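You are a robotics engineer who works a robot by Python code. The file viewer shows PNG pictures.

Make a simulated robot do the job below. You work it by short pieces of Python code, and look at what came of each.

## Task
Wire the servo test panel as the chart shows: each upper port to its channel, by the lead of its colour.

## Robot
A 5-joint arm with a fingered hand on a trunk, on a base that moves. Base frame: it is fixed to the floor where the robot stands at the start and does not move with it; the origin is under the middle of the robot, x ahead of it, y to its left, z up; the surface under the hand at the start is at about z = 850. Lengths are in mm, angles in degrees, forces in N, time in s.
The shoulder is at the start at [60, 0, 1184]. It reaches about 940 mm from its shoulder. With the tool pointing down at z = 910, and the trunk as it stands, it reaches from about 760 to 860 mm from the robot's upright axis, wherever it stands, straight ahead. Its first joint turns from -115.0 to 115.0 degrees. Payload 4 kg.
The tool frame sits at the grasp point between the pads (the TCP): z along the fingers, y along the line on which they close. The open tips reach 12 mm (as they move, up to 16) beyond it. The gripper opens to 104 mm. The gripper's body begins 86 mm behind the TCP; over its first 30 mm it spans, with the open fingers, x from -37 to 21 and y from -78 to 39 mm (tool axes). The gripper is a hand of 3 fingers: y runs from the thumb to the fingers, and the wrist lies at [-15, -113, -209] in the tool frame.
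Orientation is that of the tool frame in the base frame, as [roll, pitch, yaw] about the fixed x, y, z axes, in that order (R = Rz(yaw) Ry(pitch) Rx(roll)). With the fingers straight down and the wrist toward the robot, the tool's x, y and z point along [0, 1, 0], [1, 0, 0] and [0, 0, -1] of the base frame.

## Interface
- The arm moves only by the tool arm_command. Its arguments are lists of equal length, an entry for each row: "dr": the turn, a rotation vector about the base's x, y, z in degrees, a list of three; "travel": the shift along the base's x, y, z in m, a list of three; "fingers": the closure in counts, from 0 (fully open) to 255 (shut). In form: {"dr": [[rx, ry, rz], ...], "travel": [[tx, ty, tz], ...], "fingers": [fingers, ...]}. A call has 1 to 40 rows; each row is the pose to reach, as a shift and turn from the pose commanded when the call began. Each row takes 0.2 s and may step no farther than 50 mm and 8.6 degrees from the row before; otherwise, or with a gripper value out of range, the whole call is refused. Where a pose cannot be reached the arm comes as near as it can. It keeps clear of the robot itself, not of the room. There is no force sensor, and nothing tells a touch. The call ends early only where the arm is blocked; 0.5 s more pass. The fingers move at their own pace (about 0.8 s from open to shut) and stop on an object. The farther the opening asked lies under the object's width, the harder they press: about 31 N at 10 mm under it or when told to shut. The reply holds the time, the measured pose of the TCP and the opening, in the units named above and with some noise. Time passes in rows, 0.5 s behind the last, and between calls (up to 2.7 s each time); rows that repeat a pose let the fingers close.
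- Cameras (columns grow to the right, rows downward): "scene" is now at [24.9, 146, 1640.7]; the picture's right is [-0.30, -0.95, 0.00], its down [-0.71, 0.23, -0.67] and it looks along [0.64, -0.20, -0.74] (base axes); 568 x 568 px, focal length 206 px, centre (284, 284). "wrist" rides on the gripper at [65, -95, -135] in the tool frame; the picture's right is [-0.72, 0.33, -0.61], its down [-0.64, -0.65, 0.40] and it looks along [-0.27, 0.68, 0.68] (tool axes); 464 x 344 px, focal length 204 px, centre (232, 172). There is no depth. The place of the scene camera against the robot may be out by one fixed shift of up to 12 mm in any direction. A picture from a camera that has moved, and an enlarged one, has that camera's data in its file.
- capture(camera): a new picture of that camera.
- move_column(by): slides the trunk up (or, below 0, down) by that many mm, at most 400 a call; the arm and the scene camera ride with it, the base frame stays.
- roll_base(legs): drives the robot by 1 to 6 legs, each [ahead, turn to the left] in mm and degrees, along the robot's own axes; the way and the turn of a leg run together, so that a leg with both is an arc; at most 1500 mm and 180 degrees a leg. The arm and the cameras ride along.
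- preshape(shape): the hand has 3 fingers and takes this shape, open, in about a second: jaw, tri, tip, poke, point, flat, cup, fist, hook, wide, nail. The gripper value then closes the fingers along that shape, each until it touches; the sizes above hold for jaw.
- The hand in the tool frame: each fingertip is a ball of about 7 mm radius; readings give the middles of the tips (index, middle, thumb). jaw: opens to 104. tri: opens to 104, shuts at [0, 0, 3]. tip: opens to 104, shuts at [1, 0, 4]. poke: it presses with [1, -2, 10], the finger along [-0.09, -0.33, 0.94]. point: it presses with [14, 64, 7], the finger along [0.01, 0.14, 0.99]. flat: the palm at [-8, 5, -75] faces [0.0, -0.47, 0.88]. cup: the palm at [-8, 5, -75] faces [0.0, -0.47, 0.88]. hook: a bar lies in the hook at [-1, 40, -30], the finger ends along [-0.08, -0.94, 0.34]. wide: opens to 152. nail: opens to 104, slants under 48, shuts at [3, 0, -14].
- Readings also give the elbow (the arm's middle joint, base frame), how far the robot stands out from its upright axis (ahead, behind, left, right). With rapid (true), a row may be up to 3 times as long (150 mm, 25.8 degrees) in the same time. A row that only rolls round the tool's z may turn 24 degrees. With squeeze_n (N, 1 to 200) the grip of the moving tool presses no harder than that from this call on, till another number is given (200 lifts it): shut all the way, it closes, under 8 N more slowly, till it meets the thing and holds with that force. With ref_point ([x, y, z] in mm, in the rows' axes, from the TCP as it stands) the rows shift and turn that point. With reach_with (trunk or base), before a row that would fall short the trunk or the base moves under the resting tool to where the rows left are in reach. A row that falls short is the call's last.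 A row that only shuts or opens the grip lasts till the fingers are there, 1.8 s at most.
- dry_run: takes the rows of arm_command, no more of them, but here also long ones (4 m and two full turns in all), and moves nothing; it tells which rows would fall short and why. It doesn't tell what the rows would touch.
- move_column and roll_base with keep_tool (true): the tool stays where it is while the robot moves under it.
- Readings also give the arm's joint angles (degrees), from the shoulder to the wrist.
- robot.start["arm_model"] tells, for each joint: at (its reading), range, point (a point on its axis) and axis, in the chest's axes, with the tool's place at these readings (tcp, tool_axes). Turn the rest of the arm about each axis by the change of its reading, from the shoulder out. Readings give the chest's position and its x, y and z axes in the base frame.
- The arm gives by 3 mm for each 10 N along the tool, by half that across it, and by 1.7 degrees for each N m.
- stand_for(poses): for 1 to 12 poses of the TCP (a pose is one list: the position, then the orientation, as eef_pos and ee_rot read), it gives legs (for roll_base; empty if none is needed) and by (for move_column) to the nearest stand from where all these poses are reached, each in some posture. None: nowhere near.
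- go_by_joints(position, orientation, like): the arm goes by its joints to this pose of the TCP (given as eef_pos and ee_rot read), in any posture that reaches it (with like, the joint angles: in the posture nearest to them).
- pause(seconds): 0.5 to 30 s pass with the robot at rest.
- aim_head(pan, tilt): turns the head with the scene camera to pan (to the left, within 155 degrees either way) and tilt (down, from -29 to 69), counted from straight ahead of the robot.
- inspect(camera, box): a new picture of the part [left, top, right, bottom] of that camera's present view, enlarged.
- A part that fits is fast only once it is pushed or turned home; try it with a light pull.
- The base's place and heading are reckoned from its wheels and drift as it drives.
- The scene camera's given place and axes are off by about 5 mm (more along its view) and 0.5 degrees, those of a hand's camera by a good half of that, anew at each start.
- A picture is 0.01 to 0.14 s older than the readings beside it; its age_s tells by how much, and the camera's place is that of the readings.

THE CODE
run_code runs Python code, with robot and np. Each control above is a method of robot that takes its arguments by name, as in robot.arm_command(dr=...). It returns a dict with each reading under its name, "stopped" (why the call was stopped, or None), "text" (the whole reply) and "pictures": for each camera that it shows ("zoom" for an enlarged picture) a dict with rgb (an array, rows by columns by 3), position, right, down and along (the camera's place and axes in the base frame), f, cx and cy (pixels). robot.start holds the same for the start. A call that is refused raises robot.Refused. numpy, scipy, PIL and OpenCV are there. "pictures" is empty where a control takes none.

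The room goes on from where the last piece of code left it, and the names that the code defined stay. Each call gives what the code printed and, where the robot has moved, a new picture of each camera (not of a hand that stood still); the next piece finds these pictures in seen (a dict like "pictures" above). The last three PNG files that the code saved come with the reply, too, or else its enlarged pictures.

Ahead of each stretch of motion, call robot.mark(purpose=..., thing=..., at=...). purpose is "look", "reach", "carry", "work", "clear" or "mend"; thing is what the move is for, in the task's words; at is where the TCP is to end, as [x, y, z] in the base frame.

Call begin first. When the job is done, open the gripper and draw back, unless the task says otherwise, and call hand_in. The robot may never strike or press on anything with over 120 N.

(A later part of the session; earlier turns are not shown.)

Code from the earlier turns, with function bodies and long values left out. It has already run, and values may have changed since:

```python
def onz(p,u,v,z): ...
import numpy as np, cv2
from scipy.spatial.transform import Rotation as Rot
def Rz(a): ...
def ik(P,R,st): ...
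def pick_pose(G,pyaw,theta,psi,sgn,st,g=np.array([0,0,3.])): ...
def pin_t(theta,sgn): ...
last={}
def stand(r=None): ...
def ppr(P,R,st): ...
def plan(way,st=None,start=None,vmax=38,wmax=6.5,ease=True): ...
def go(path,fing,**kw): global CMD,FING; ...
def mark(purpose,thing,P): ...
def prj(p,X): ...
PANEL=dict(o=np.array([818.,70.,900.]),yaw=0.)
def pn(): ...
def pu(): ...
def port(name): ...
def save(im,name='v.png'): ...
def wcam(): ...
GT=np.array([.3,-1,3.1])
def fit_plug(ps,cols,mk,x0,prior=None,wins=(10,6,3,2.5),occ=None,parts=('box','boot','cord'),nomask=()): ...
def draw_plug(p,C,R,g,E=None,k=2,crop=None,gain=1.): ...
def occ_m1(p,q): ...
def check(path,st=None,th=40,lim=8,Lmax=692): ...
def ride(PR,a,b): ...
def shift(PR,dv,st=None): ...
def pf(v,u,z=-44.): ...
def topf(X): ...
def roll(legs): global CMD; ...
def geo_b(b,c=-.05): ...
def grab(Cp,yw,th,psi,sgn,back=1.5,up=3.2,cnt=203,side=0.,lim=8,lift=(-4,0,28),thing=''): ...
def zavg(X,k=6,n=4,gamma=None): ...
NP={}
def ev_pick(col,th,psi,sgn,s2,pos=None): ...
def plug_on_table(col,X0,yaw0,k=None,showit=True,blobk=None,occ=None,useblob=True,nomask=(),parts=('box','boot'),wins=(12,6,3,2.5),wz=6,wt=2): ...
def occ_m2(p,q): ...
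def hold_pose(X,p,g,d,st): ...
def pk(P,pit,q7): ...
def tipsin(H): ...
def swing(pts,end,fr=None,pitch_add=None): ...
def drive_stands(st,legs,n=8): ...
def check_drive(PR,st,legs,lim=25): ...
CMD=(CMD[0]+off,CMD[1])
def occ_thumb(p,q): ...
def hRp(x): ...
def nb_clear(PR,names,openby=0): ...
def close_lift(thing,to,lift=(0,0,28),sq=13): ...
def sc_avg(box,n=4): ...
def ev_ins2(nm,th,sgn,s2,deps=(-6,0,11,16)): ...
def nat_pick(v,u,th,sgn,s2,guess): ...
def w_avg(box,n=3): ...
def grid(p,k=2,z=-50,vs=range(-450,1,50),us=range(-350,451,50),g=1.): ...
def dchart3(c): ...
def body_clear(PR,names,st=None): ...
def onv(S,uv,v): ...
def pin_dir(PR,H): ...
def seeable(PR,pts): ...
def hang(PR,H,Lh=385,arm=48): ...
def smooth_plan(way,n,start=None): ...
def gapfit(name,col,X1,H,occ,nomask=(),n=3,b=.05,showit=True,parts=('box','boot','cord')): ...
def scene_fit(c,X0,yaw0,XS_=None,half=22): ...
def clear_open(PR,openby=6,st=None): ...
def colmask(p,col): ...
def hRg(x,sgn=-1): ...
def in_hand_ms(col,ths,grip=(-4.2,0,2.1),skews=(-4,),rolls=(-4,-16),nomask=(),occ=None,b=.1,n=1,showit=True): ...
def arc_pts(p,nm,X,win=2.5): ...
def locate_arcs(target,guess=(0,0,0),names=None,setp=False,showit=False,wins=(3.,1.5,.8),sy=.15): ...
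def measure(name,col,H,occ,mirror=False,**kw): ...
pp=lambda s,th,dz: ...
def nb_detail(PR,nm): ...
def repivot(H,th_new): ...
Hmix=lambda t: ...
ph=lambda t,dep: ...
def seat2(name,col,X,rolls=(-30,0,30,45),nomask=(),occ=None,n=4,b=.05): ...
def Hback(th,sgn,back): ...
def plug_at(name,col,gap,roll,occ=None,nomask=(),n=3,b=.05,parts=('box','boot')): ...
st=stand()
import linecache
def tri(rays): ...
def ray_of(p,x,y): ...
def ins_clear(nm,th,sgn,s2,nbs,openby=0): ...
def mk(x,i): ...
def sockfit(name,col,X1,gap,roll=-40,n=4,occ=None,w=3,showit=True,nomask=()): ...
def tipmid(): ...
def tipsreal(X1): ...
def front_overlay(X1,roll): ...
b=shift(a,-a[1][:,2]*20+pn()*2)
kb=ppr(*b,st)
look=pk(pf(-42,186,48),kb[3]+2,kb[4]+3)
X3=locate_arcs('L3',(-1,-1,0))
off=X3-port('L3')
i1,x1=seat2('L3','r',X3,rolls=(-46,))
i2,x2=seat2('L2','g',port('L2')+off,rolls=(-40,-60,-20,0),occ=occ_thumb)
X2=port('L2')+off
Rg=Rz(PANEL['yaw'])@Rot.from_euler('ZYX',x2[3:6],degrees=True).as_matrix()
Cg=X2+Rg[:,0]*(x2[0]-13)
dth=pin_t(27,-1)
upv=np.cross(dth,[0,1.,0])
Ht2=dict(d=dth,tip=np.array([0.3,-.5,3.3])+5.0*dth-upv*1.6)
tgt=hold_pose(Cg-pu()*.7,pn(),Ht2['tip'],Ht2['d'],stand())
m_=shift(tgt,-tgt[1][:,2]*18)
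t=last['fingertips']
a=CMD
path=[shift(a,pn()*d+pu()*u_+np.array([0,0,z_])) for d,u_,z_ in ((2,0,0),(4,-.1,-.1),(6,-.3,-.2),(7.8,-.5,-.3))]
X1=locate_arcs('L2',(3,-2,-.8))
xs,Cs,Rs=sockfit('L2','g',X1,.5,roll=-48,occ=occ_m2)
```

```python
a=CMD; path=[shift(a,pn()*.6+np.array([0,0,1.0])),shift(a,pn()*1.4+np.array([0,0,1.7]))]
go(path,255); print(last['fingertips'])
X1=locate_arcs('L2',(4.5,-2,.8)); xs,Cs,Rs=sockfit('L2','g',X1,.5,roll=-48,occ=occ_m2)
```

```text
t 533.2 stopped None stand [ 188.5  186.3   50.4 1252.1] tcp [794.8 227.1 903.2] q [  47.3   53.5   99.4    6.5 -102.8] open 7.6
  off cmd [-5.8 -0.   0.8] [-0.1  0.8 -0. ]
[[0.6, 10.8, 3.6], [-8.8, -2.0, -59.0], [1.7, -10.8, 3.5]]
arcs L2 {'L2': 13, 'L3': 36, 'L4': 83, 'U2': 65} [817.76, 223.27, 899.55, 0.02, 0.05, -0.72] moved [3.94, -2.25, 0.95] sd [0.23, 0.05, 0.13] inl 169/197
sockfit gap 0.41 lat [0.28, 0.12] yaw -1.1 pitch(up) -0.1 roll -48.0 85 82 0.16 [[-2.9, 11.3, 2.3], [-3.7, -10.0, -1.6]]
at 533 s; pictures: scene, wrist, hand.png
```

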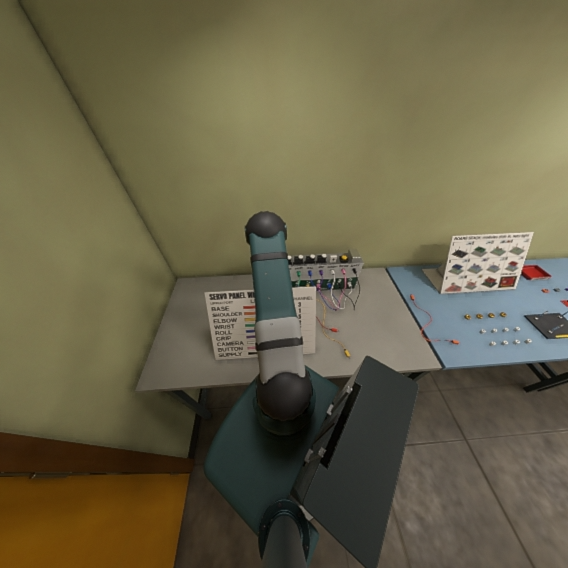

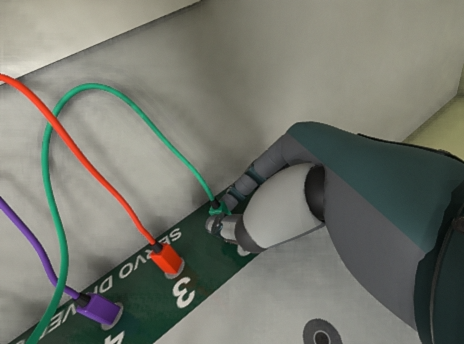

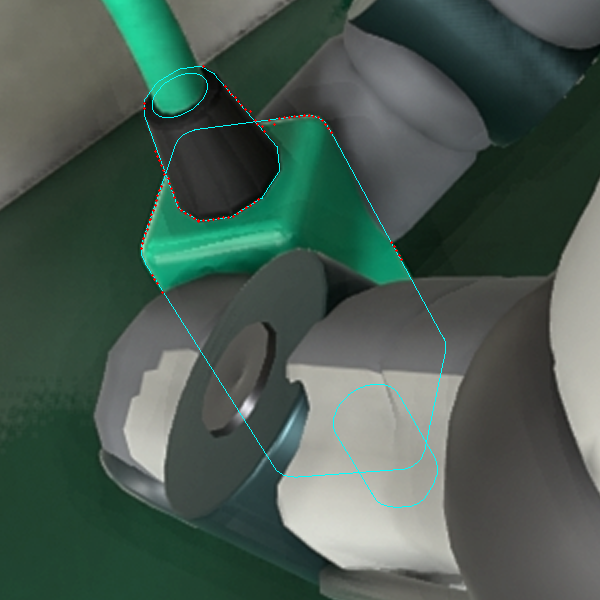

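```python
a=CMD; path=[shift(a,-pn()*d+pu()*u_+np.array([0,0,z_])) for d,u_,z_ in ((2.5,.1,-.4),(5.2,.3,-.9),(7.3,.4,-1.2))]
mark("work","light pull on green plug",path[-1][0]); go(path,255); print(last['fingertips'])
X1=locate_arcs('L2',(-1.5,-1.5,-.3)); xs,Cs,Rs=sockfit('L2','g',X1,.5,roll=-48,occ=occ_m2)
NP['rt']=scene_fit('r',pf(-247,-94),251)[:2]
oa=scene_fit('o',pf(-343.6,-604.7),256); ob=scene_fit('o',pf(-115,-520),0); yy=scene_fit('y',pf(*NP['y'][0]),195)
save(np.hstack([oa[2],ob[2]]),'v.png')
```

```text
t 534.1 stopped None stand [ 189.8  186.7   50.4 1252.4] tcp [791.8 225.6 902.2] q [  47.2   53.1  100.5    5.3 -102.9] open 7.4
  off cmd [-1.5 -1.9  1. ] [0.  0.3 0.1]
[[0.6, 10.8, 3.6], [-8.8, -2.0, -59.0], [0.9, -12.2, 3.2]]
arcs L2 {'L2': 13, 'L3': 38, 'L4': 83, 'U2': 63} [812.08, 223.97, 898.57, 0.05, 0.09, -0.72] moved [-1.74, -1.56, -0.03] sd [0.25, 0.05, 0.13] inl 172/197
sockfit gap 0.50 lat [0.26, 0.1] yaw -0.6 pitch(up) -0.3 roll -47.9 71 71 0.16 [[-4.3, 11.4, 2.1], [-4.7, -11.4, -1.4]]
r [-247.2  -94.5  -43.7] 251.3 82 82
o [-346.8 -611.7  -43.7] 249.4 85 74
o [ -89.5 -547.1  -43.7] -10.3 68 68
y [-361.8 -122.3  -43.7] 193.7 96 95
at 534 s; pictures: scene, wrist, hand.png, v.png
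```

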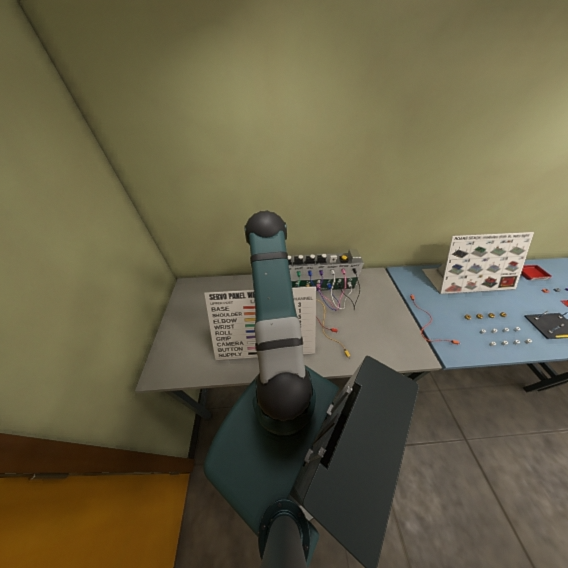

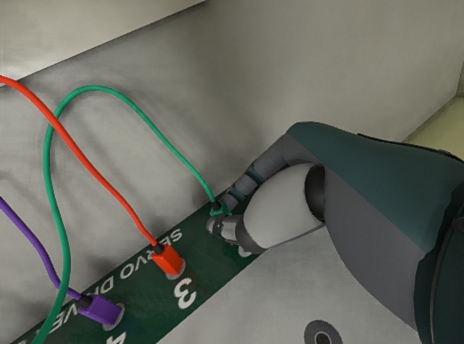

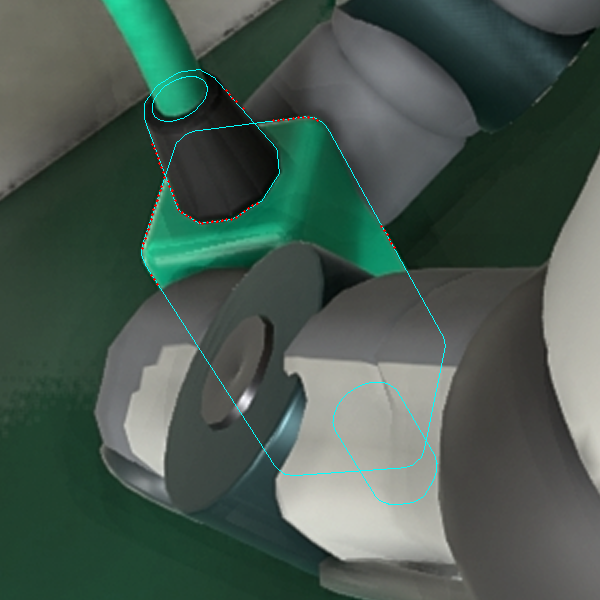

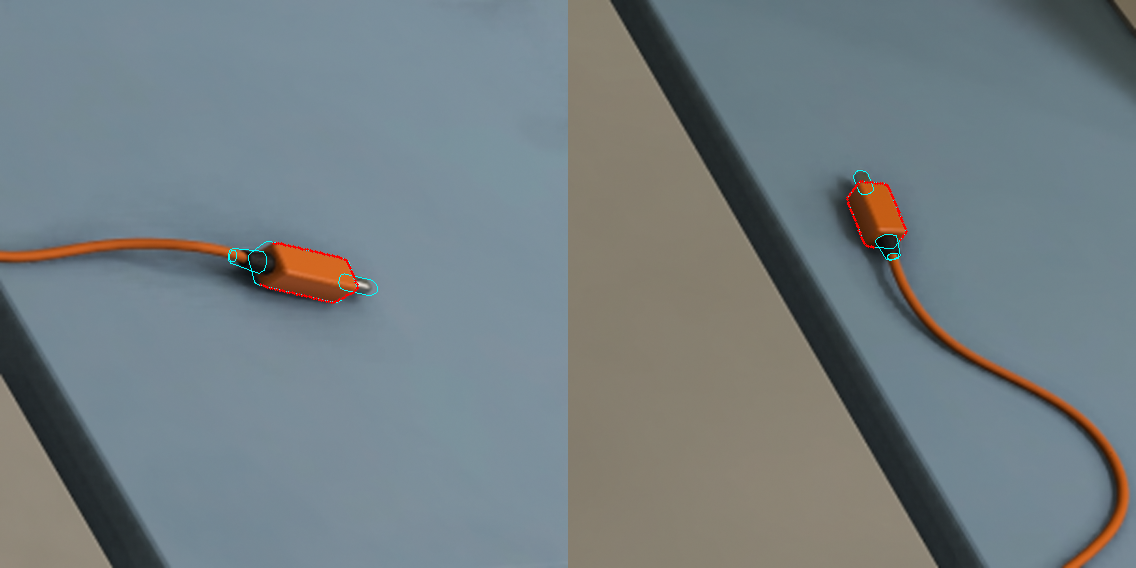

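```python
import re
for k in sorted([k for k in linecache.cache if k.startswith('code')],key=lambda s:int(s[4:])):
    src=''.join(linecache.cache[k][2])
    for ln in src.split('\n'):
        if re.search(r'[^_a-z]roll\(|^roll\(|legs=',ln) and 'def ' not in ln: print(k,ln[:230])
st=stand(); NP['o']=(np.array([-345.,-608.]),253.)
for hd in (38,30):
    s2=(st[0],st[1],hd,st[3])
    for th in (30,36,42):
        print(hd,th,[ev_pick('o',th,psi,-1,s2) for psi in (-6,0,6)])
```

```text
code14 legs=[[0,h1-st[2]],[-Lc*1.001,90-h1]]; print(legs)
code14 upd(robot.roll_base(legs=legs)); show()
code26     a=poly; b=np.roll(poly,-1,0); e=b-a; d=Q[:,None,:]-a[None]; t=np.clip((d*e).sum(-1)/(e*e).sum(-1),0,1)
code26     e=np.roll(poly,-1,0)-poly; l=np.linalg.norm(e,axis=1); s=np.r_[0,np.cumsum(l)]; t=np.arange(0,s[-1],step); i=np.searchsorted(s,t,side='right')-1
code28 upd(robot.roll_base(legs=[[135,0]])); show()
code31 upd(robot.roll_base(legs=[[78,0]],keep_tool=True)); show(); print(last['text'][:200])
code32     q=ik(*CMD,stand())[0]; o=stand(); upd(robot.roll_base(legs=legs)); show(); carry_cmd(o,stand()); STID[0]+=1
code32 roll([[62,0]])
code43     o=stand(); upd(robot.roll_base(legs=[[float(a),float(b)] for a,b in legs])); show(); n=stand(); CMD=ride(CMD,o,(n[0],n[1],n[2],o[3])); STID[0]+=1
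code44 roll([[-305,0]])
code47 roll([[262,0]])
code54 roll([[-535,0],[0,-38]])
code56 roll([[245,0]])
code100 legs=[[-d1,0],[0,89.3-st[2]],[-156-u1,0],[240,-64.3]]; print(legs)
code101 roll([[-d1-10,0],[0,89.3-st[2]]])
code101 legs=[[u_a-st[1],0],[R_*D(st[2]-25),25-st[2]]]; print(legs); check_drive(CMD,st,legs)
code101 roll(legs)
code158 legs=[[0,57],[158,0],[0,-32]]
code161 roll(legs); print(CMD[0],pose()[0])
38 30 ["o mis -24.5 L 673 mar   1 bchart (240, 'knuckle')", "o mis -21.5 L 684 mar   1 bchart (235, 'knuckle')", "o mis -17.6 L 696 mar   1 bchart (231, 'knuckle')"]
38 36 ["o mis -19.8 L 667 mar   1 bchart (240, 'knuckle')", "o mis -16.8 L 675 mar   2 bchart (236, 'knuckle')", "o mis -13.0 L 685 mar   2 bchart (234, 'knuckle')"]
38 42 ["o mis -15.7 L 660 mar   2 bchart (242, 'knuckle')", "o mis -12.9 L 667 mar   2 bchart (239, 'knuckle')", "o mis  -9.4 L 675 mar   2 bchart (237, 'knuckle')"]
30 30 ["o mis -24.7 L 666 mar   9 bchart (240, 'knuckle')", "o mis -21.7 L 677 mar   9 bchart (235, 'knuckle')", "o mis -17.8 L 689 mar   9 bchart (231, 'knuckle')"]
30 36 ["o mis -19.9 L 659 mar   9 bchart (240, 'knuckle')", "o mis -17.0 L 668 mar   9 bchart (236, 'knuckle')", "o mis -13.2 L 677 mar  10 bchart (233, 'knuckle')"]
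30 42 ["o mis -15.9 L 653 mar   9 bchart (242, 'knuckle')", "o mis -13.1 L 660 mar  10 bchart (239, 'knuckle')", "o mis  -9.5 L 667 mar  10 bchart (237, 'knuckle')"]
at 534 s; pictures: none, as the robot has not moved
```

```python
for s2 in ((190,187,33,1252),(190,280,88,1252),(190,340,88,1252)):
    print('stand',s2)
    for v in (-190,-220,-250):
        print('  ',' | '.join('(%d,%d) '%(v,u)+nat_pick(v,u,24,-1,s2,150) for u in (460,485,510,535)))
    print('  ',ev_ins2('U2',24,-1,s2),ev_ins2('L1',24,-1,s2))
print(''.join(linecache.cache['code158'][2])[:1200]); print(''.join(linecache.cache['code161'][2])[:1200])
```

```text
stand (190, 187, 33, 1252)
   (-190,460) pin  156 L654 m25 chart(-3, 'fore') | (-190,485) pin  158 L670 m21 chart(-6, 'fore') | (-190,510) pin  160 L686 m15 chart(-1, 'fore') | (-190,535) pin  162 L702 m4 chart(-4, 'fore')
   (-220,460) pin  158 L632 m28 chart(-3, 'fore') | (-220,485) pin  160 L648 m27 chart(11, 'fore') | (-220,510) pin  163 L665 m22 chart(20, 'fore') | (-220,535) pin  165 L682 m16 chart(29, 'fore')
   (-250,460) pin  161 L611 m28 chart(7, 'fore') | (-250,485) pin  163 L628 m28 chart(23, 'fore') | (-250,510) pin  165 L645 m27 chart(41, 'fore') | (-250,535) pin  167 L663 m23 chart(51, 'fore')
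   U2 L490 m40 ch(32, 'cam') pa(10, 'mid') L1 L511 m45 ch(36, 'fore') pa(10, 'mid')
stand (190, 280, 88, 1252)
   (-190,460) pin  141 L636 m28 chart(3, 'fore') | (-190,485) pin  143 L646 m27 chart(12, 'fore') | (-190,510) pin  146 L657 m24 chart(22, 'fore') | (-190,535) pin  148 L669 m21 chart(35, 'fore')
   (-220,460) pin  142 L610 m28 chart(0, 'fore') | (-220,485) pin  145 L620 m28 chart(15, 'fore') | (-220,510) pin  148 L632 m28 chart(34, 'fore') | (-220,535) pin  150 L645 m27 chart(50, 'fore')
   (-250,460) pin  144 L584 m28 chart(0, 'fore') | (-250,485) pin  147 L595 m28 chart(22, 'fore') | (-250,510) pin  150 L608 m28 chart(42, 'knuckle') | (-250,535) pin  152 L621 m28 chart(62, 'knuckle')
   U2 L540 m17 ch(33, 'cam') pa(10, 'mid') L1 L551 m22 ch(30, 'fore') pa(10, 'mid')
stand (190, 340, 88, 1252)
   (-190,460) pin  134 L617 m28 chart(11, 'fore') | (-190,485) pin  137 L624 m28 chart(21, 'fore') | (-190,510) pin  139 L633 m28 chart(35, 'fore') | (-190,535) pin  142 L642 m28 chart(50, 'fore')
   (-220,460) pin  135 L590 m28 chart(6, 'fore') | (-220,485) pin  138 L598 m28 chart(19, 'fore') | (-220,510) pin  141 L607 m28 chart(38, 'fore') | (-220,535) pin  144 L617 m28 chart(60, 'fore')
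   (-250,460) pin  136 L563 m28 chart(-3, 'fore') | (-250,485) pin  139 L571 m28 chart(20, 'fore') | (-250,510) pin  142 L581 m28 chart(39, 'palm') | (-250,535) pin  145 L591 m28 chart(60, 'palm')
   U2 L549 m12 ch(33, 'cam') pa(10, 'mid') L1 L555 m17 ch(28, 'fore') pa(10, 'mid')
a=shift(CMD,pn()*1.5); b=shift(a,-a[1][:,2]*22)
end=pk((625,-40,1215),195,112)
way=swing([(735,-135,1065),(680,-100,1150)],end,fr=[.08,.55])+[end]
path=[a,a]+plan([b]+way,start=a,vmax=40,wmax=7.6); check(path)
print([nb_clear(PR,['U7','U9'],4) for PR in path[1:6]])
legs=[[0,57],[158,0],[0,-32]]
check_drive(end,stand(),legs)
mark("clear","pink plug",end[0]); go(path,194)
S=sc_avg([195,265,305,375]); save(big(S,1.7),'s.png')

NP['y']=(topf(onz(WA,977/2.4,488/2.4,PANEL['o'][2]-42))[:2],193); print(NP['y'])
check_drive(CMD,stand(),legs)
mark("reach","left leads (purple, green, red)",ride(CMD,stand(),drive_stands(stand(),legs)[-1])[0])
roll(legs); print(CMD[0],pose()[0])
at 534 s; pictures: none, as the robot has not moved
```

```python
st=stand(); legs=[[0,-19]]; s2=drive_stands(st,legs)[-1]
Co=pf(*NP['o'][0],-43.7); yo=NP['o'][1]+PANEL['yaw']; TH,PSI=42,2
hov2=pick_pose(Co+Rz(yo)@np.array([-3.5,0,3+38]),yo,TH,PSI,-1,s2,GT)[:2]
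pre2=shift(hov2,np.array([-6,22,95.]),s2); pre=ride(pre2,s2,st); kp=ppr(*pre,st); print(topf(pre[0]),kp[3:],ik(*pre,st)[0])
a=shift(CMD,pn()*1.2); b=shift(a,-a[1][:,2]*20+pn()*3); kb=ppr(*b,st); print(kb[3:])
way=[b]+swing([pf(-46,190,90),pf(-62,150,215),pf(-95,0,290),pf(-130,-230,240)],pre,fr=[0,.05,.3,.7],pitch_add=[8,10,8,4])+[pre]
b0=shift(a,-a[1][:,2]*7)
path=[b0]+plan(way,start=b0,vmax=42,wmax=7); check(path,lim=12)
print([{k:v[0][0] for k,v in body_clear(PR,['L3','U4']).items()} for PR in path[:10]])
check_drive(pre,st,legs)
```

```text
[-135.4 -453.9   94.8] [127.9 -57.9] [103.4  61.7  71.9  -5.7 -57.9]
[ 158.7 -102.8]
rows 26 joint margin 8.6 Lmax 606 end q [103.4  61.7  71.9  -5.7 -57.9] {'chart': (22, 'cam'), 'panel': (20, 'mid')}
[{'L3': 46, 'U4': 104}, {'L3': 64, 'U4': 109}, {'L3': 98, 'U4': 110}, {'L3': 127, 'U4': 116}, {'L3': 154, 'U4': 124}, {'L3': 181, 'U4': 138}, {'L3': 208, 'U4': 151}, {'L3': 230, 'U4': 157}, {'L3': 250, 'U4': 163}, {'L3': 268, 'U4': 172}]
drive ends [ 189.8  186.7   31.4 1252.4] axis-leg min 566 max u 187 {}
at 534 s; pictures: none, as the robot has not moved
```

```python
mark("clear","green plug in channel 2",b[0]); go([a],198)
mark("reach","orange lead's plug",hov2[0]); go(path,198)
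roll(legs); st=stand()
oa=scene_fit('o',pf(*NP['o'][0]),253)
hov2=pick_pose(Co+Rz(yo)@np.array([-3.5,0,3+40]),yo,TH,PSI,-1,st,GT)[:2]
path=plan([hov2],vmax=30); check(path); go(path,198)
Co2,yo2=plug_on_table('o',Co,yo,occ=occ_thumb,wz=.5)
```

```text
t 534.7 stopped None stand [ 189.7  186.8   50.4 1252.4] tcp [792.1 226.2 902.2] q [  47.2   53.2  100.3    5.4 -102.8] open 10.1
  off cmd [-2.4 -1.3  1. ] [0.  0.3 0. ]
t 540.4 stopped None stand [ 189.8  186.5   50.4 1252.4] tcp [ 668.6 -394.4  993.5] q [103.7  61.6  71.8  -5.4 -57.8] open 23.2
  off cmd [-2.4 -2.7  0.1] [ 0.3 -0.  -0.3]
t 542.0 stopped None stand [ 190.   186.7   31.3 1252.4] tcp [ 451.9 -518.4  993.8] q [103.6  61.6  71.9  -5.6 -57.8] open 23.2
Traceback (most recent call last):
  File "code294", line 4, in <module>
    oa=scene_fit('o',pf(*NP['o'][0]),253)
  File "code191", line 5, in scene_fit
    X1=onz(p,*blob(p,c,prj(p,X0),15),zt+6); best=None
              ~~~~^^^^^^^^^^^^^^^^^^
ValueError: attempt to get argmin of an empty sequence
at 542 s; pictures: scene, wrist, 2930_zoom.png, 2931_zoom.png, 2932_zoom.png
```

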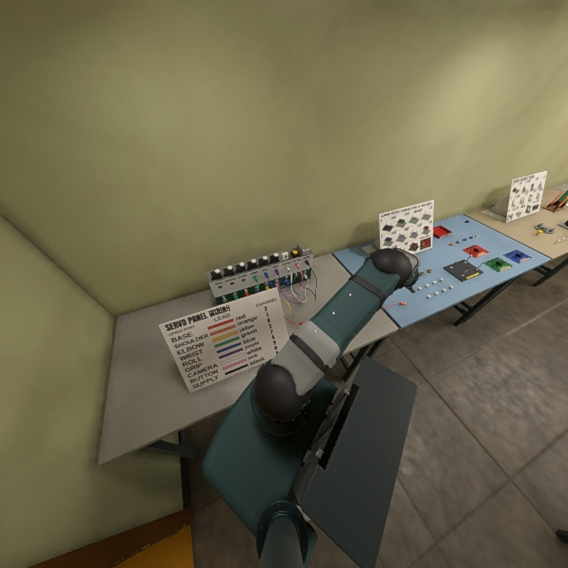

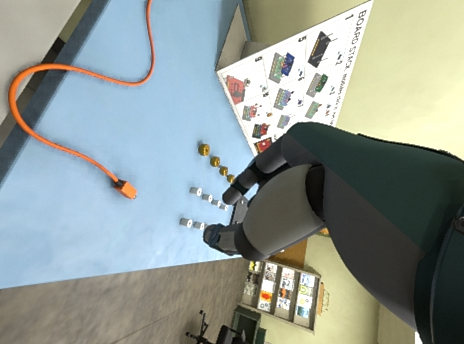

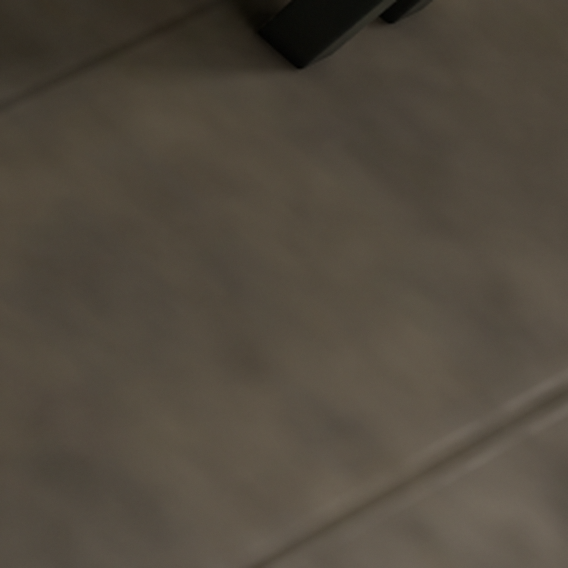

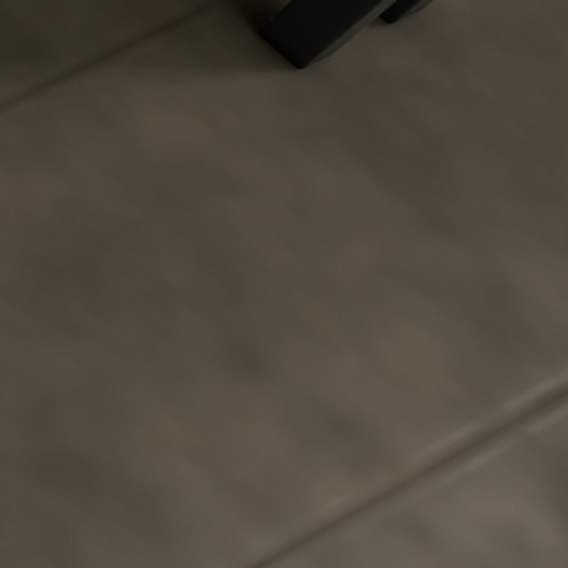

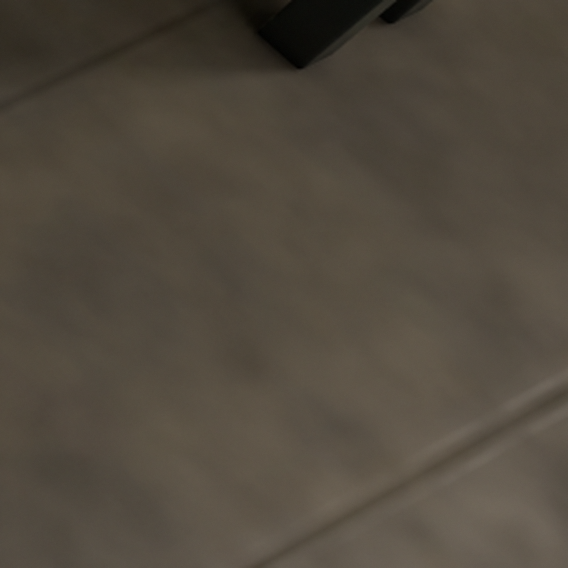

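```python
st=stand()
Co2,yo2=plug_on_table('o',Co,yo,occ=occ_thumb,wz=2)
hov2=pick_pose(Co2+Rz(yo2)@np.array([-3.5,0,3+38]),yo2,TH,PSI,-1,st,GT); print('mis',hov2[2]); hov2=hov2[:2]
path=plan([hov2],vmax=30); check(path); mark("reach","orange lead's plug",hov2[0]); go(path,198)
Co3,yo3=plug_on_table('o',Co2,yo2,occ=occ_thumb,wz=.3)
```

```text
plug o [457.2, -542.85, 252.56, 0.52, 0.27, -0.48] 114 97 0.37 panel frame [-347.4 -607.6  -43.5]
mis -12.214227114349649
rows 6 joint margin 8.5 Lmax 647 end q [103.5  77.8  56.2  -6.1 -57.9] {}
t 543.5 stopped None stand [ 189.8  186.5   31.3 1252.4] tcp [ 457.5 -539.3  898.6] q [103.8  77.7  56.3  -6.  -57.9] open 23.2
  off cmd [-2.6 -0.8  0. ] [ 0.1  0.  -0.1]
plug o [456.49, -542.06, 249.46, 4.41, 0.29, 0.13] 96 78 0.4 panel frame [-348.1 -606.8  -39.6]
at 544 s; pictures: scene, wrist, plug.png
```

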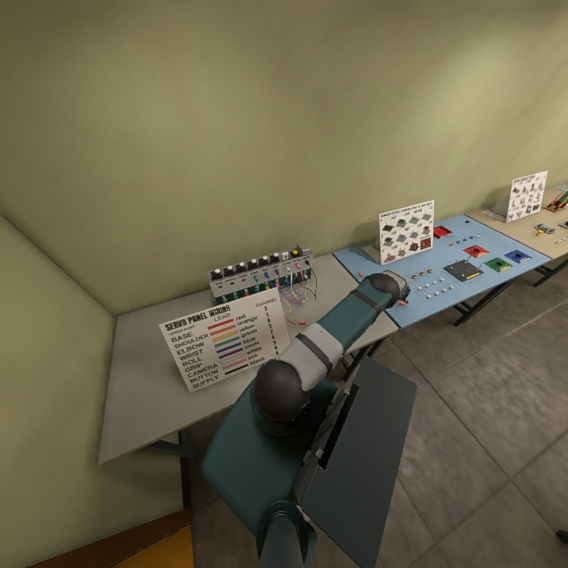

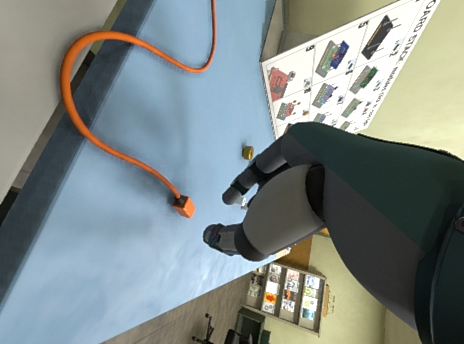

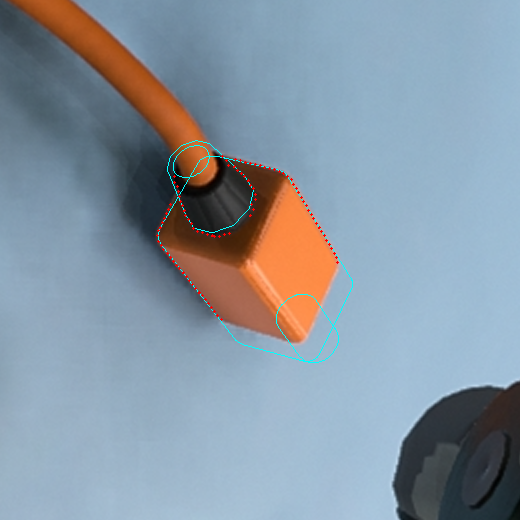

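```python
zt=PANEL['o'][2]-50; p=zavg(Co3,5,4)
mk=lambda x,i:(np.array([x[0],x[1],zt+6+x[3]]),Rot.from_euler('ZYX',[x[2],x[4],x[5]],degrees=True).as_matrix(),geo_b(.1,0))
res=[]
for dy in (-16,-8,0,8,16):
  for pt in (0,8):
    for dz in (0,4):
        X_=onz(p,*prj(p,Co3+Rz(yo3)@np.array([-1.5,0,1])),zt+6+dz)
        try: x,inf=fit_plug([p],'o',mk,[X_[0],X_[1],yo+dy,dz,pt,0],prior=lambda x:[x[3]*.1,x[4]*.1,x[5]*.3],parts=('box','boot'),occ=occ_thumb,nomask=('box',),wins=(20,12,6,3))
        except Exception as e: continue
        res.append((inf['inl'],x,inf))
res.sort(key=lambda r:-r[0])
for r_ in res[:6]: print(r_[0],r_[2]['n'],r_[2]['med'],r_[1].round(1))
x,inf=res[0][1:]; save(draw_plug(p,*mk(x,0),inf['E'][0],k=2,crop=260),'plug.png')
```

```text
172 174 0.14 [ 457.5 -541.8  254.9    3.2    8.4    0.3]
172 174 0.14 [ 457.5 -541.8  254.9    3.2    8.4    0.3]
172 174 0.14 [ 457.5 -541.8  254.9    3.2    8.4    0.3]
172 174 0.14 [ 457.5 -541.8  254.9    3.2    8.4    0.3]
172 174 0.14 [ 457.5 -541.8  254.9    3.2    8.4    0.3]
172 174 0.14 [ 457.5 -541.8  254.9    3.2    8.4    0.3]
at 544 s; pictures: plug.png
```

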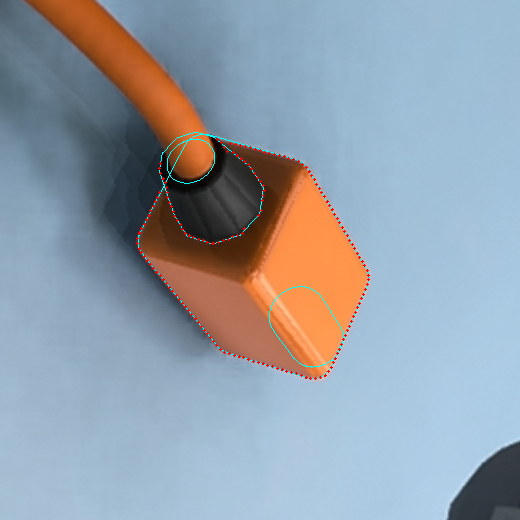

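```python
Co,Ro,_=mk(x,0); yo=x[2]; xo=x.copy()
grab(Co,yo,39,4,-1,back=3.8,up=2.0,cnt=196,lim=8,thing="orange lead's plug")
p=zavg(Co,6,4)
x,inf=fit_plug([p],'o',mk,xo,prior=lambda x:[(x[3]-xo[3])*.3,(x[4]-xo[4])*.2,x[5]*.3],parts=('box','boot'),occ=occ_m1,nomask=('box',),wins=(20,12,6,3))
print(x.round(1),inf['n'],inf['inl']); save(draw_plug(p,*mk(x,0),inf['E'][0],k=2,crop=260),'plug.png')
Co,Ro,_=mk(x,0); print([(Ro.T@(CMD[0]+CMD[1]@np.array(t)-Co)).round(1) for t in (last['fingertips'][0],last['fingertips'][2])])
```

```text
mis -15.1
rows 6 joint margin 8.4 Lmax 665 end q [103.6  84.   47.9  -0.5 -56.8] {'table': (11, 'finger')}
t 545.0 stopped None stand [ 189.8  186.7   31.3 1252.4] tcp [ 459.1 -537.1  863.1] q [103.7  84.   47.6  -0.2 -56.7] open 23.2
  off cmd [-1.2  0.1  0.8] [ 0.2 -0.1 -0.2]
[[-0.8, 19.1, 4.1], [-8.6, -3.7, -46.3], [-0.3, -20.8, 3.1]]
[ 455.8 -540.3  252.7    2.9    7.3   -0.4] 98 89
[array([ 2.9, 21.1,  1.4]), array([ -7.3, -17.5,   3.1])]
at 545 s; pictures: scene, wrist, tips.png, plug.png
```

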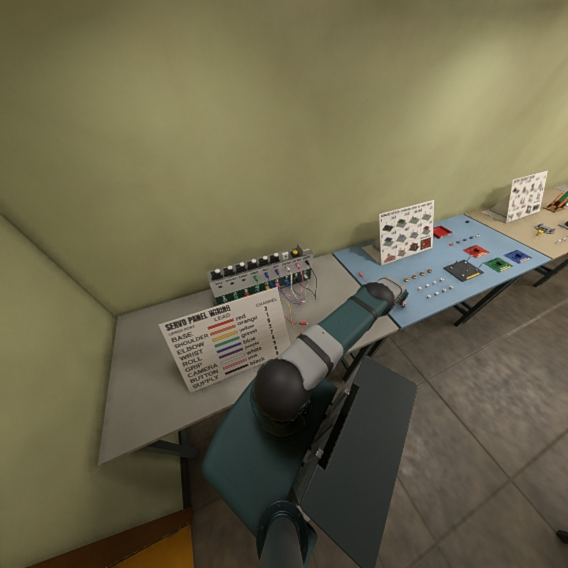

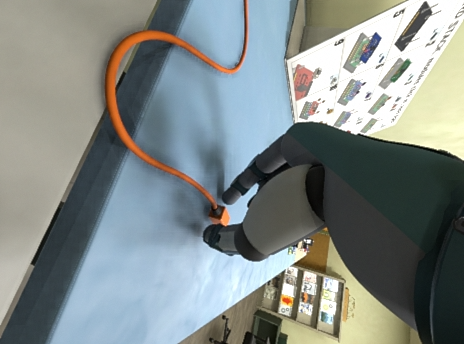

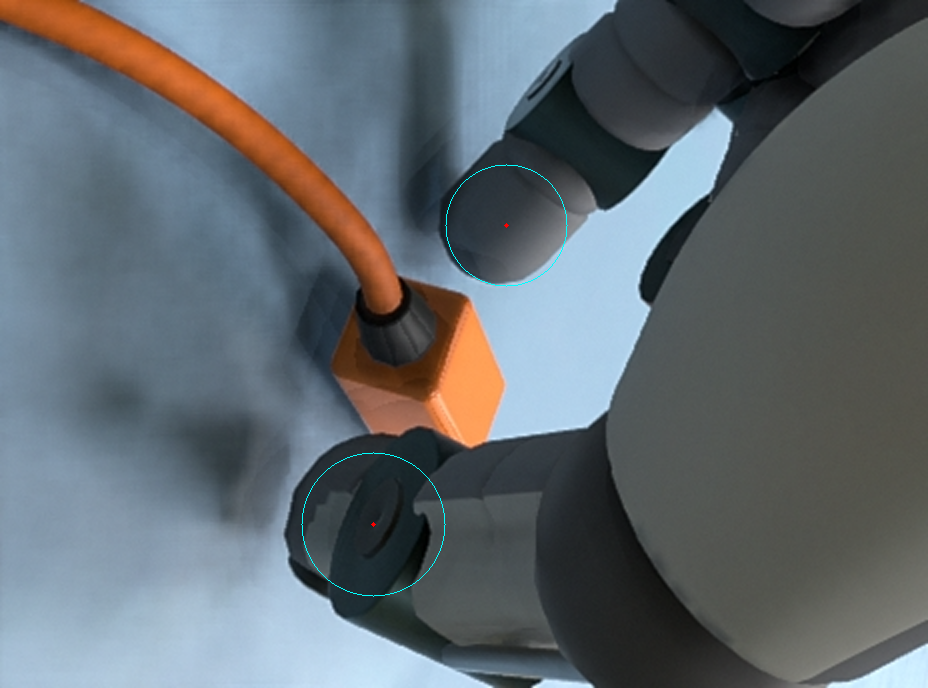

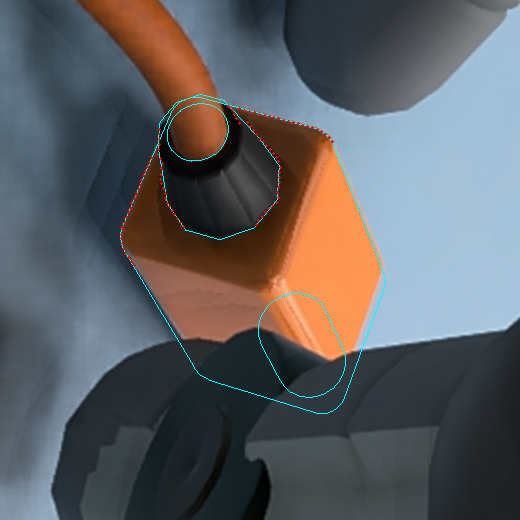

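```python
a=shift(CMD,Ro@np.array([-1.6,-1.3,-.5])); go([a],196)
close_lift("orange lead to channel 1",port('L1')-pn()*45,lift=(4,10,28),sq=13)
Ho=in_hand_ms('o',(40,48),occ=occ_m1,nomask=('box',),rolls=(-2,-12),n=3); tipsin(Ho)
```

```text
t 545.5 stopped None stand [ 189.7  186.9   31.3 1252.4] tcp [ 458.3 -537.3  862.9] q [103.7  83.6  48.5  -0.8 -56.7] open 23.2
  off cmd [-1.2 -2.1  0.9] [-0.  -0.  -0.2]
t 547.0 stopped None stand [ 189.7  186.7   31.3 1252.4] tcp [ 458.7 -536.8  862.5] q [103.7  83.6  48.7  -0.8 -56.7] open 6.9
  off cmd [-0.9 -1.6  0.5] [ 0.2 -0.1 -0.1]
[1.0, 8.7, 3.4] [-0.4, -12.1, 3.2]
t 548.5 stopped None stand [ 189.8  186.6   31.3 1252.4] tcp [ 461.  -525.6  889.1] q [103.3  77.3  56.8  -2.7 -56.5] open 5.4
  off cmd [-2.6 -0.4 -0.9] [-0.  -0.2 -0.4]
[0.6, 10.1, 4.0] [-0.3, -13.5, 2.9]
hand(ms) [-1.7, -1.0, 7.5, 44.9, 3.8, -2.7] 120 110 0.26
tips in plug frame [array([-3.4, 11.2,  1.4]), array([ -5. , -12.3,   1.7])]
at 548 s; pictures: scene, wrist, hand.png
```

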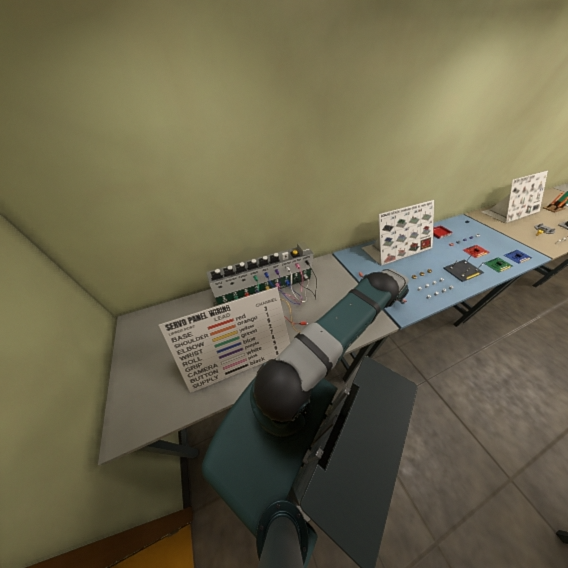

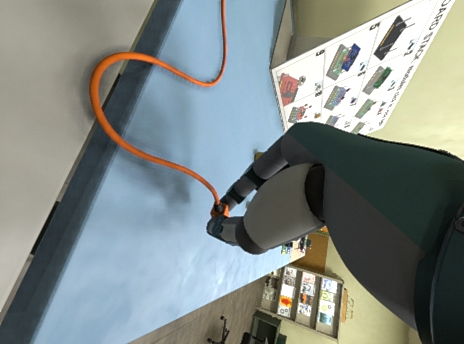

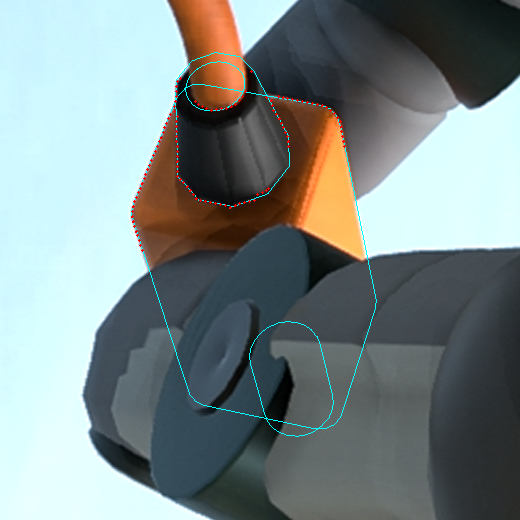

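```python
def Hth(th): 
    R=hRg([th,-2,-3]); return dict(d=R[:,0],R=R)
def simulate(path,th,z_off=335,rate=4.5,prt=4):
    for i,PR in enumerate(path):
        H_=Hth(th); pd=pin_dir(PR,H_)
        if topf(PR[0])[2]>z_off: th-=rate*.2*pd[2]
        if i%prt==0 or i==len(path)-1: print(i,topf(PR[0]).round(0),ppr(*PR,st)[3:].round(0),'th %.1f'%th,pd,'tail',topf(hang(PR,H_)).round(0),ik(*PR,st)[0].round(0))
    return th
print(ppr(*CMD,st),topf(CMD[0]))
way1=[pk(pf(-300,-580,110),133,-68),pk(pf(-200,-560,230),135,-90),pk(pf(-135,-540,320),135,-108)]
path1=plan(way1,vmax=36,wmax=6); check(path1,lim=8); simulate(path1,46)
way2=[pk(pf(-112,-505,410),134,-118),pk(pf(-92,-400,465),134,-122),pk(pf(-78,-200,474),136,-124),pk(pf(-76,50,474),138,-126),pk(pf(-80,300,474),138,-128),pk(pf(-130,490,455),138,-132),pk(pf(-192,548,385),138,-140)]
path2=smooth_plan(way2,40,start=path1[-1]); check(path2,lim=20); print(max(np.linalg.norm(a[0]-b[0]) for a,b in zip(path2,path2[1:]))); simulate(path2,46)
```

```text
[ 463.6 -525.2  890.   131.4  -56.8] [-341.2 -589.9   -8.6]
rows 14 joint margin 9.2 Lmax 666 end q [  87.    54.3   47.    33.7 -108. ] {}
0 [-338. -589.    8.] [132. -58.] th 46.0 (239, -6, np.float64(0.98)) tail [-294. -515. -351.] [103.  75.  58.  -2. -58.]
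4 [-286. -577.  133.] [133. -71.] th 46.0 (252, -1, np.float64(0.96)) tail [-263. -503. -231.] [ 98.  61.  64.   9. -71.]
8 [-204. -561.  225.] [135. -89.] th 46.0 (271, 5, np.float64(0.88)) tail [-206. -491. -143.] [ 92.  57.  57.  22. -89.]
12 [-141. -542.  312.] [ 135. -106.] th 46.0 (289, 10, np.float64(0.77)) tail [-162. -482.  -60.] [  87.   54.   48.   33. -106.]
13 [-135. -540.  320.] [ 135. -108.] th 46.0 (291, 10, np.float64(0.75)) tail [-159. -481.  -52.] [  87.   54.   47.   34. -108.]
rows 40 joint margin 7.8 Lmax 669 end q [ -17.8    2.5  117.1   18.4 -140. ] {}
41.98053809631204
0 [-134. -540.  323.] [ 135. -108.] th 46.0 (292, 10, np.float64(0.75)) tail [-158. -481.  -49.] [  87.   54.   47.   34. -108.]
4 [-122. -526.  374.] [ 134. -114.] th 44.1 (299, 13, np.float64(0.69)) tail [-152. -474.   -0.] [  86.   51.   46.   38. -114.]
8 [ -97. -438.  455.] [ 134. -121.] th 41.8 (312, 15, np.float64(0.62)) tail [-136. -396.   80.] [  80.   35.   60.   39. -121.]
12 [ -82. -282.  473.] [ 135. -123.] th 39.6 (326, 15, np.float64(0.59)) tail [-129. -251.   97.] [  70.   16.   86.   33. -123.]
16 [ -77. -126.  474.] [ 137. -125.] th 37.5 (341, 15, np.float64(0.58)) tail [-131. -108.   99.] [  57.    2.  103.   32. -125.]
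20 [-76.  33. 474.] [ 138. -126.] th 35.4 (0, 15, np.float64(0.57)) tail [-133.   32.   99.] [  41.   -8.  112.   34. -126.]
24 [-78. 192. 474.] [ 138. -127.] th 33.4 (21, 16, np.float64(0.55)) tail [-130.  171.   98.] [  23.  -10.  114.   34. -127.]
28 [-85. 350. 473.] [ 138. -129.] th 31.5 (41, 17, np.float64(0.53)) tail [-126.  314.   96.] [   6.   -5.  110.   33. -129.]
32 [-131.  491.  455.] [ 138. -132.] th 29.7 (61, 17, np.float64(0.49)) tail [-156.  443.   78.] [  -9.    1.  107.   30. -132.]
36 [-180.  541.  400.] [ 138. -138.] th 28.1 (75, 16, np.float64(0.42)) tail [-193.  487.   24.] [ -16.    2.  115.   21. -138.]
39 [-192.  548.  385.] [ 138. -140.] th 27.0 (79, 16, np.float64(0.41)) tail [-201.  494.    8.] [ -18.    3.  117.   18. -140.]
at 548 s; pictures: none, as the robot has not moved
```

```python
way1=[pk(pf(-295,-592,110),128,-68),pk(pf(-200,-596,230),122,-90),pk(pf(-125,-596,318),118,-110)]
path1=plan(way1,vmax=36,wmax=6); check(path1,lim=8); simulate(path1,46,prt=6)
way2=[pk(pf(-105,-565,410),118,-116),pk(pf(-88,-440,468),124,-119),pk(pf(-76,-200,474),134,-122),pk(pf(-76,50,474),138,-125),pk(pf(-82,300,474),138,-130),pk(pf(-140,495,455),132,-145),pk(pf(-215,566,385),124,-160)]
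path2=smooth_plan(way2,40,start=path1[-1]); check(path2,lim=20); print(max(np.linalg.norm(a[0]-b[0]) for a,b in zip(path2,path2[1:]))); simulate(path2,46)
```

```text
rows 14 joint margin 9.3 Lmax 667 end q [  88.5   59.6   46.6   11.8 -110. ] {}
0 [-337. -590.    8.] [131. -58.] th 46.0 (239, -6, np.float64(0.99)) tail [-294. -517. -351.] [103.  75.  58.  -3. -58.]
6 [-241. -595.  183.] [124. -80.] th 46.0 (260, 11, np.float64(0.94)) tail [-231. -533. -189.] [ 96.  60.  62.   2. -80.]
12 [-131. -596.  311.] [ 118. -108.] th 46.0 (288, 26, np.float64(0.72)) tail [-145. -556.  -73.] [  89.   59.   48.   11. -108.]
13 [-125. -596.  318.] [ 118. -110.] th 46.0 (290, 27, np.float64(0.7)) tail [-140. -557.  -66.] [  89.   60.   47.   12. -110.]
rows 40 joint margin 7.8 Lmax 670 end q [ -20.     0.7  129.3   -6.  -160. ] {}
44.96681038338595
0 [-124. -596.  321.] [ 118. -110.] th 46.0 (290, 27, np.float64(0.7)) tail [-139. -557.  -63.] [  88.   59.   46.   12. -110.]
4 [-113. -584.  375.] [ 118. -114.] th 44.2 (296, 29, np.float64(0.65)) tail [-131. -548.  -10.] [  87.   56.   45.   17. -114.]
8 [ -92. -486.  458.] [ 122. -118.] th 42.0 (307, 27, np.float64(0.6)) tail [-118. -453.   74.] [  82.   38.   61.   22. -118.]
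12 [ -80. -320.  473.] [ 130. -121.] th 39.8 (321, 21, np.float64(0.6)) tail [-119. -289.   93.] [  72.   18.   85.   26. -121.]
16 [ -76. -152.  474.] [ 135. -123.] th 37.7 (337, 17, np.float64(0.59)) tail [-127. -131.   97.] [  60.    3.  101.   30. -123.]
20 [-76.  19. 474.] [ 138. -125.] th 35.6 (357, 15, np.float64(0.58)) tail [-133.   21.   99.] [  43.   -7.  111.   34. -125.]
24 [-79. 187. 474.] [ 138. -127.] th 33.6 (20, 16, np.float64(0.55)) tail [-131.  166.   98.] [  23.  -10.  115.   34. -127.]
28 [-89. 354. 473.] [ 137. -132.] th 31.7 (45, 17, np.float64(0.49)) tail [-127.  314.   96.] [   5.   -6.  111.   32. -132.]
32 [-145.  503.  452.] [ 131. -146.] th 30.3 (76, 18, np.float64(0.3)) tail [-157.  452.   74.] [ -11.   -3.  115.   19. -146.]
36 [-202.  558.  399.] [ 125. -157.] th 29.7 (95, 17, np.float64(0.11)) tail [-196.  504.   21.] [ -19.   -0.  127.   -1. -157.]
39 [-215.  566.  385.] [ 124. -160.] th 29.5 (99, 17, np.float64(0.07)) tail [-206.  512.    8.] [ -20.    1.  129.   -6. -160.]
at 548 s; pictures: none, as the robot has not moved
```

```python
way2[-2]=pk(pf(-150,500,455),132,-145); way2[-1]=pk(pf(-238,574,385),124,-160)
path2=smooth_plan(way2,40,start=path1[-1]); check(path2,lim=20); print(max(np.linalg.norm(a[0]-b[0]) for a,b in zip(path2,path2[1:])))
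mark("carry","orange lead to channel 1, its tail to the table left of the chart",way2[-1][0]); go(path1,255); go(path2,255)
Ho=in_hand_ms('o',(22,30,38),rolls=(-3,-12),skews=(-3,),nomask=('box',))
c=prj(wcam(),pf(-230,520,0)); print(c); l=max(0,c[0]-90); t=max(0,c[1]-67); WC=w_avg([l,t,l+180,t+134],1); save(grid(WC,2.3,vs=range(-400,101,50),us=range(350,701,50)),'a.png')
S=sc_avg([100,290,220,440],1); save(grid(S,1.5,vs=range(-400,101,50),us=range(350,701,50),g=1.3),'s.png')
```

```text
rows 40 joint margin 7.8 Lmax 670 end q [ -22.5   -0.7  130.8   -6.1 -160. ] {}
44.97236004184322
t 551.7 stopped None stand [ 189.9  186.5   31.3 1252.4] tcp [ 676.4 -534.8 1217.6] q [  88.7   59.3   46.6   12.2 -110. ] open 6.9
  off cmd [-3.3 -0.9  1. ] [ 0.   0.1 -0.2]
t 560.2 stopped None stand [ 189.6  186.8   31.3 1252.4] tcp [ 579.   636.7 1284.5] q [ -22.6   -1.   131.3   -6.5 -159.7] open 5.0
  off cmd [-1.7 -0.6  0.9] [ 0.3  0.1 -0.2]
hand(ms) [-1.7, -1.4, 8.2, 38.8, -5.9, 2.1] 94 89 0.16
[245.1 -11.5]
at 564 s; pictures: scene, wrist, hand.png, a.png, s.png
```

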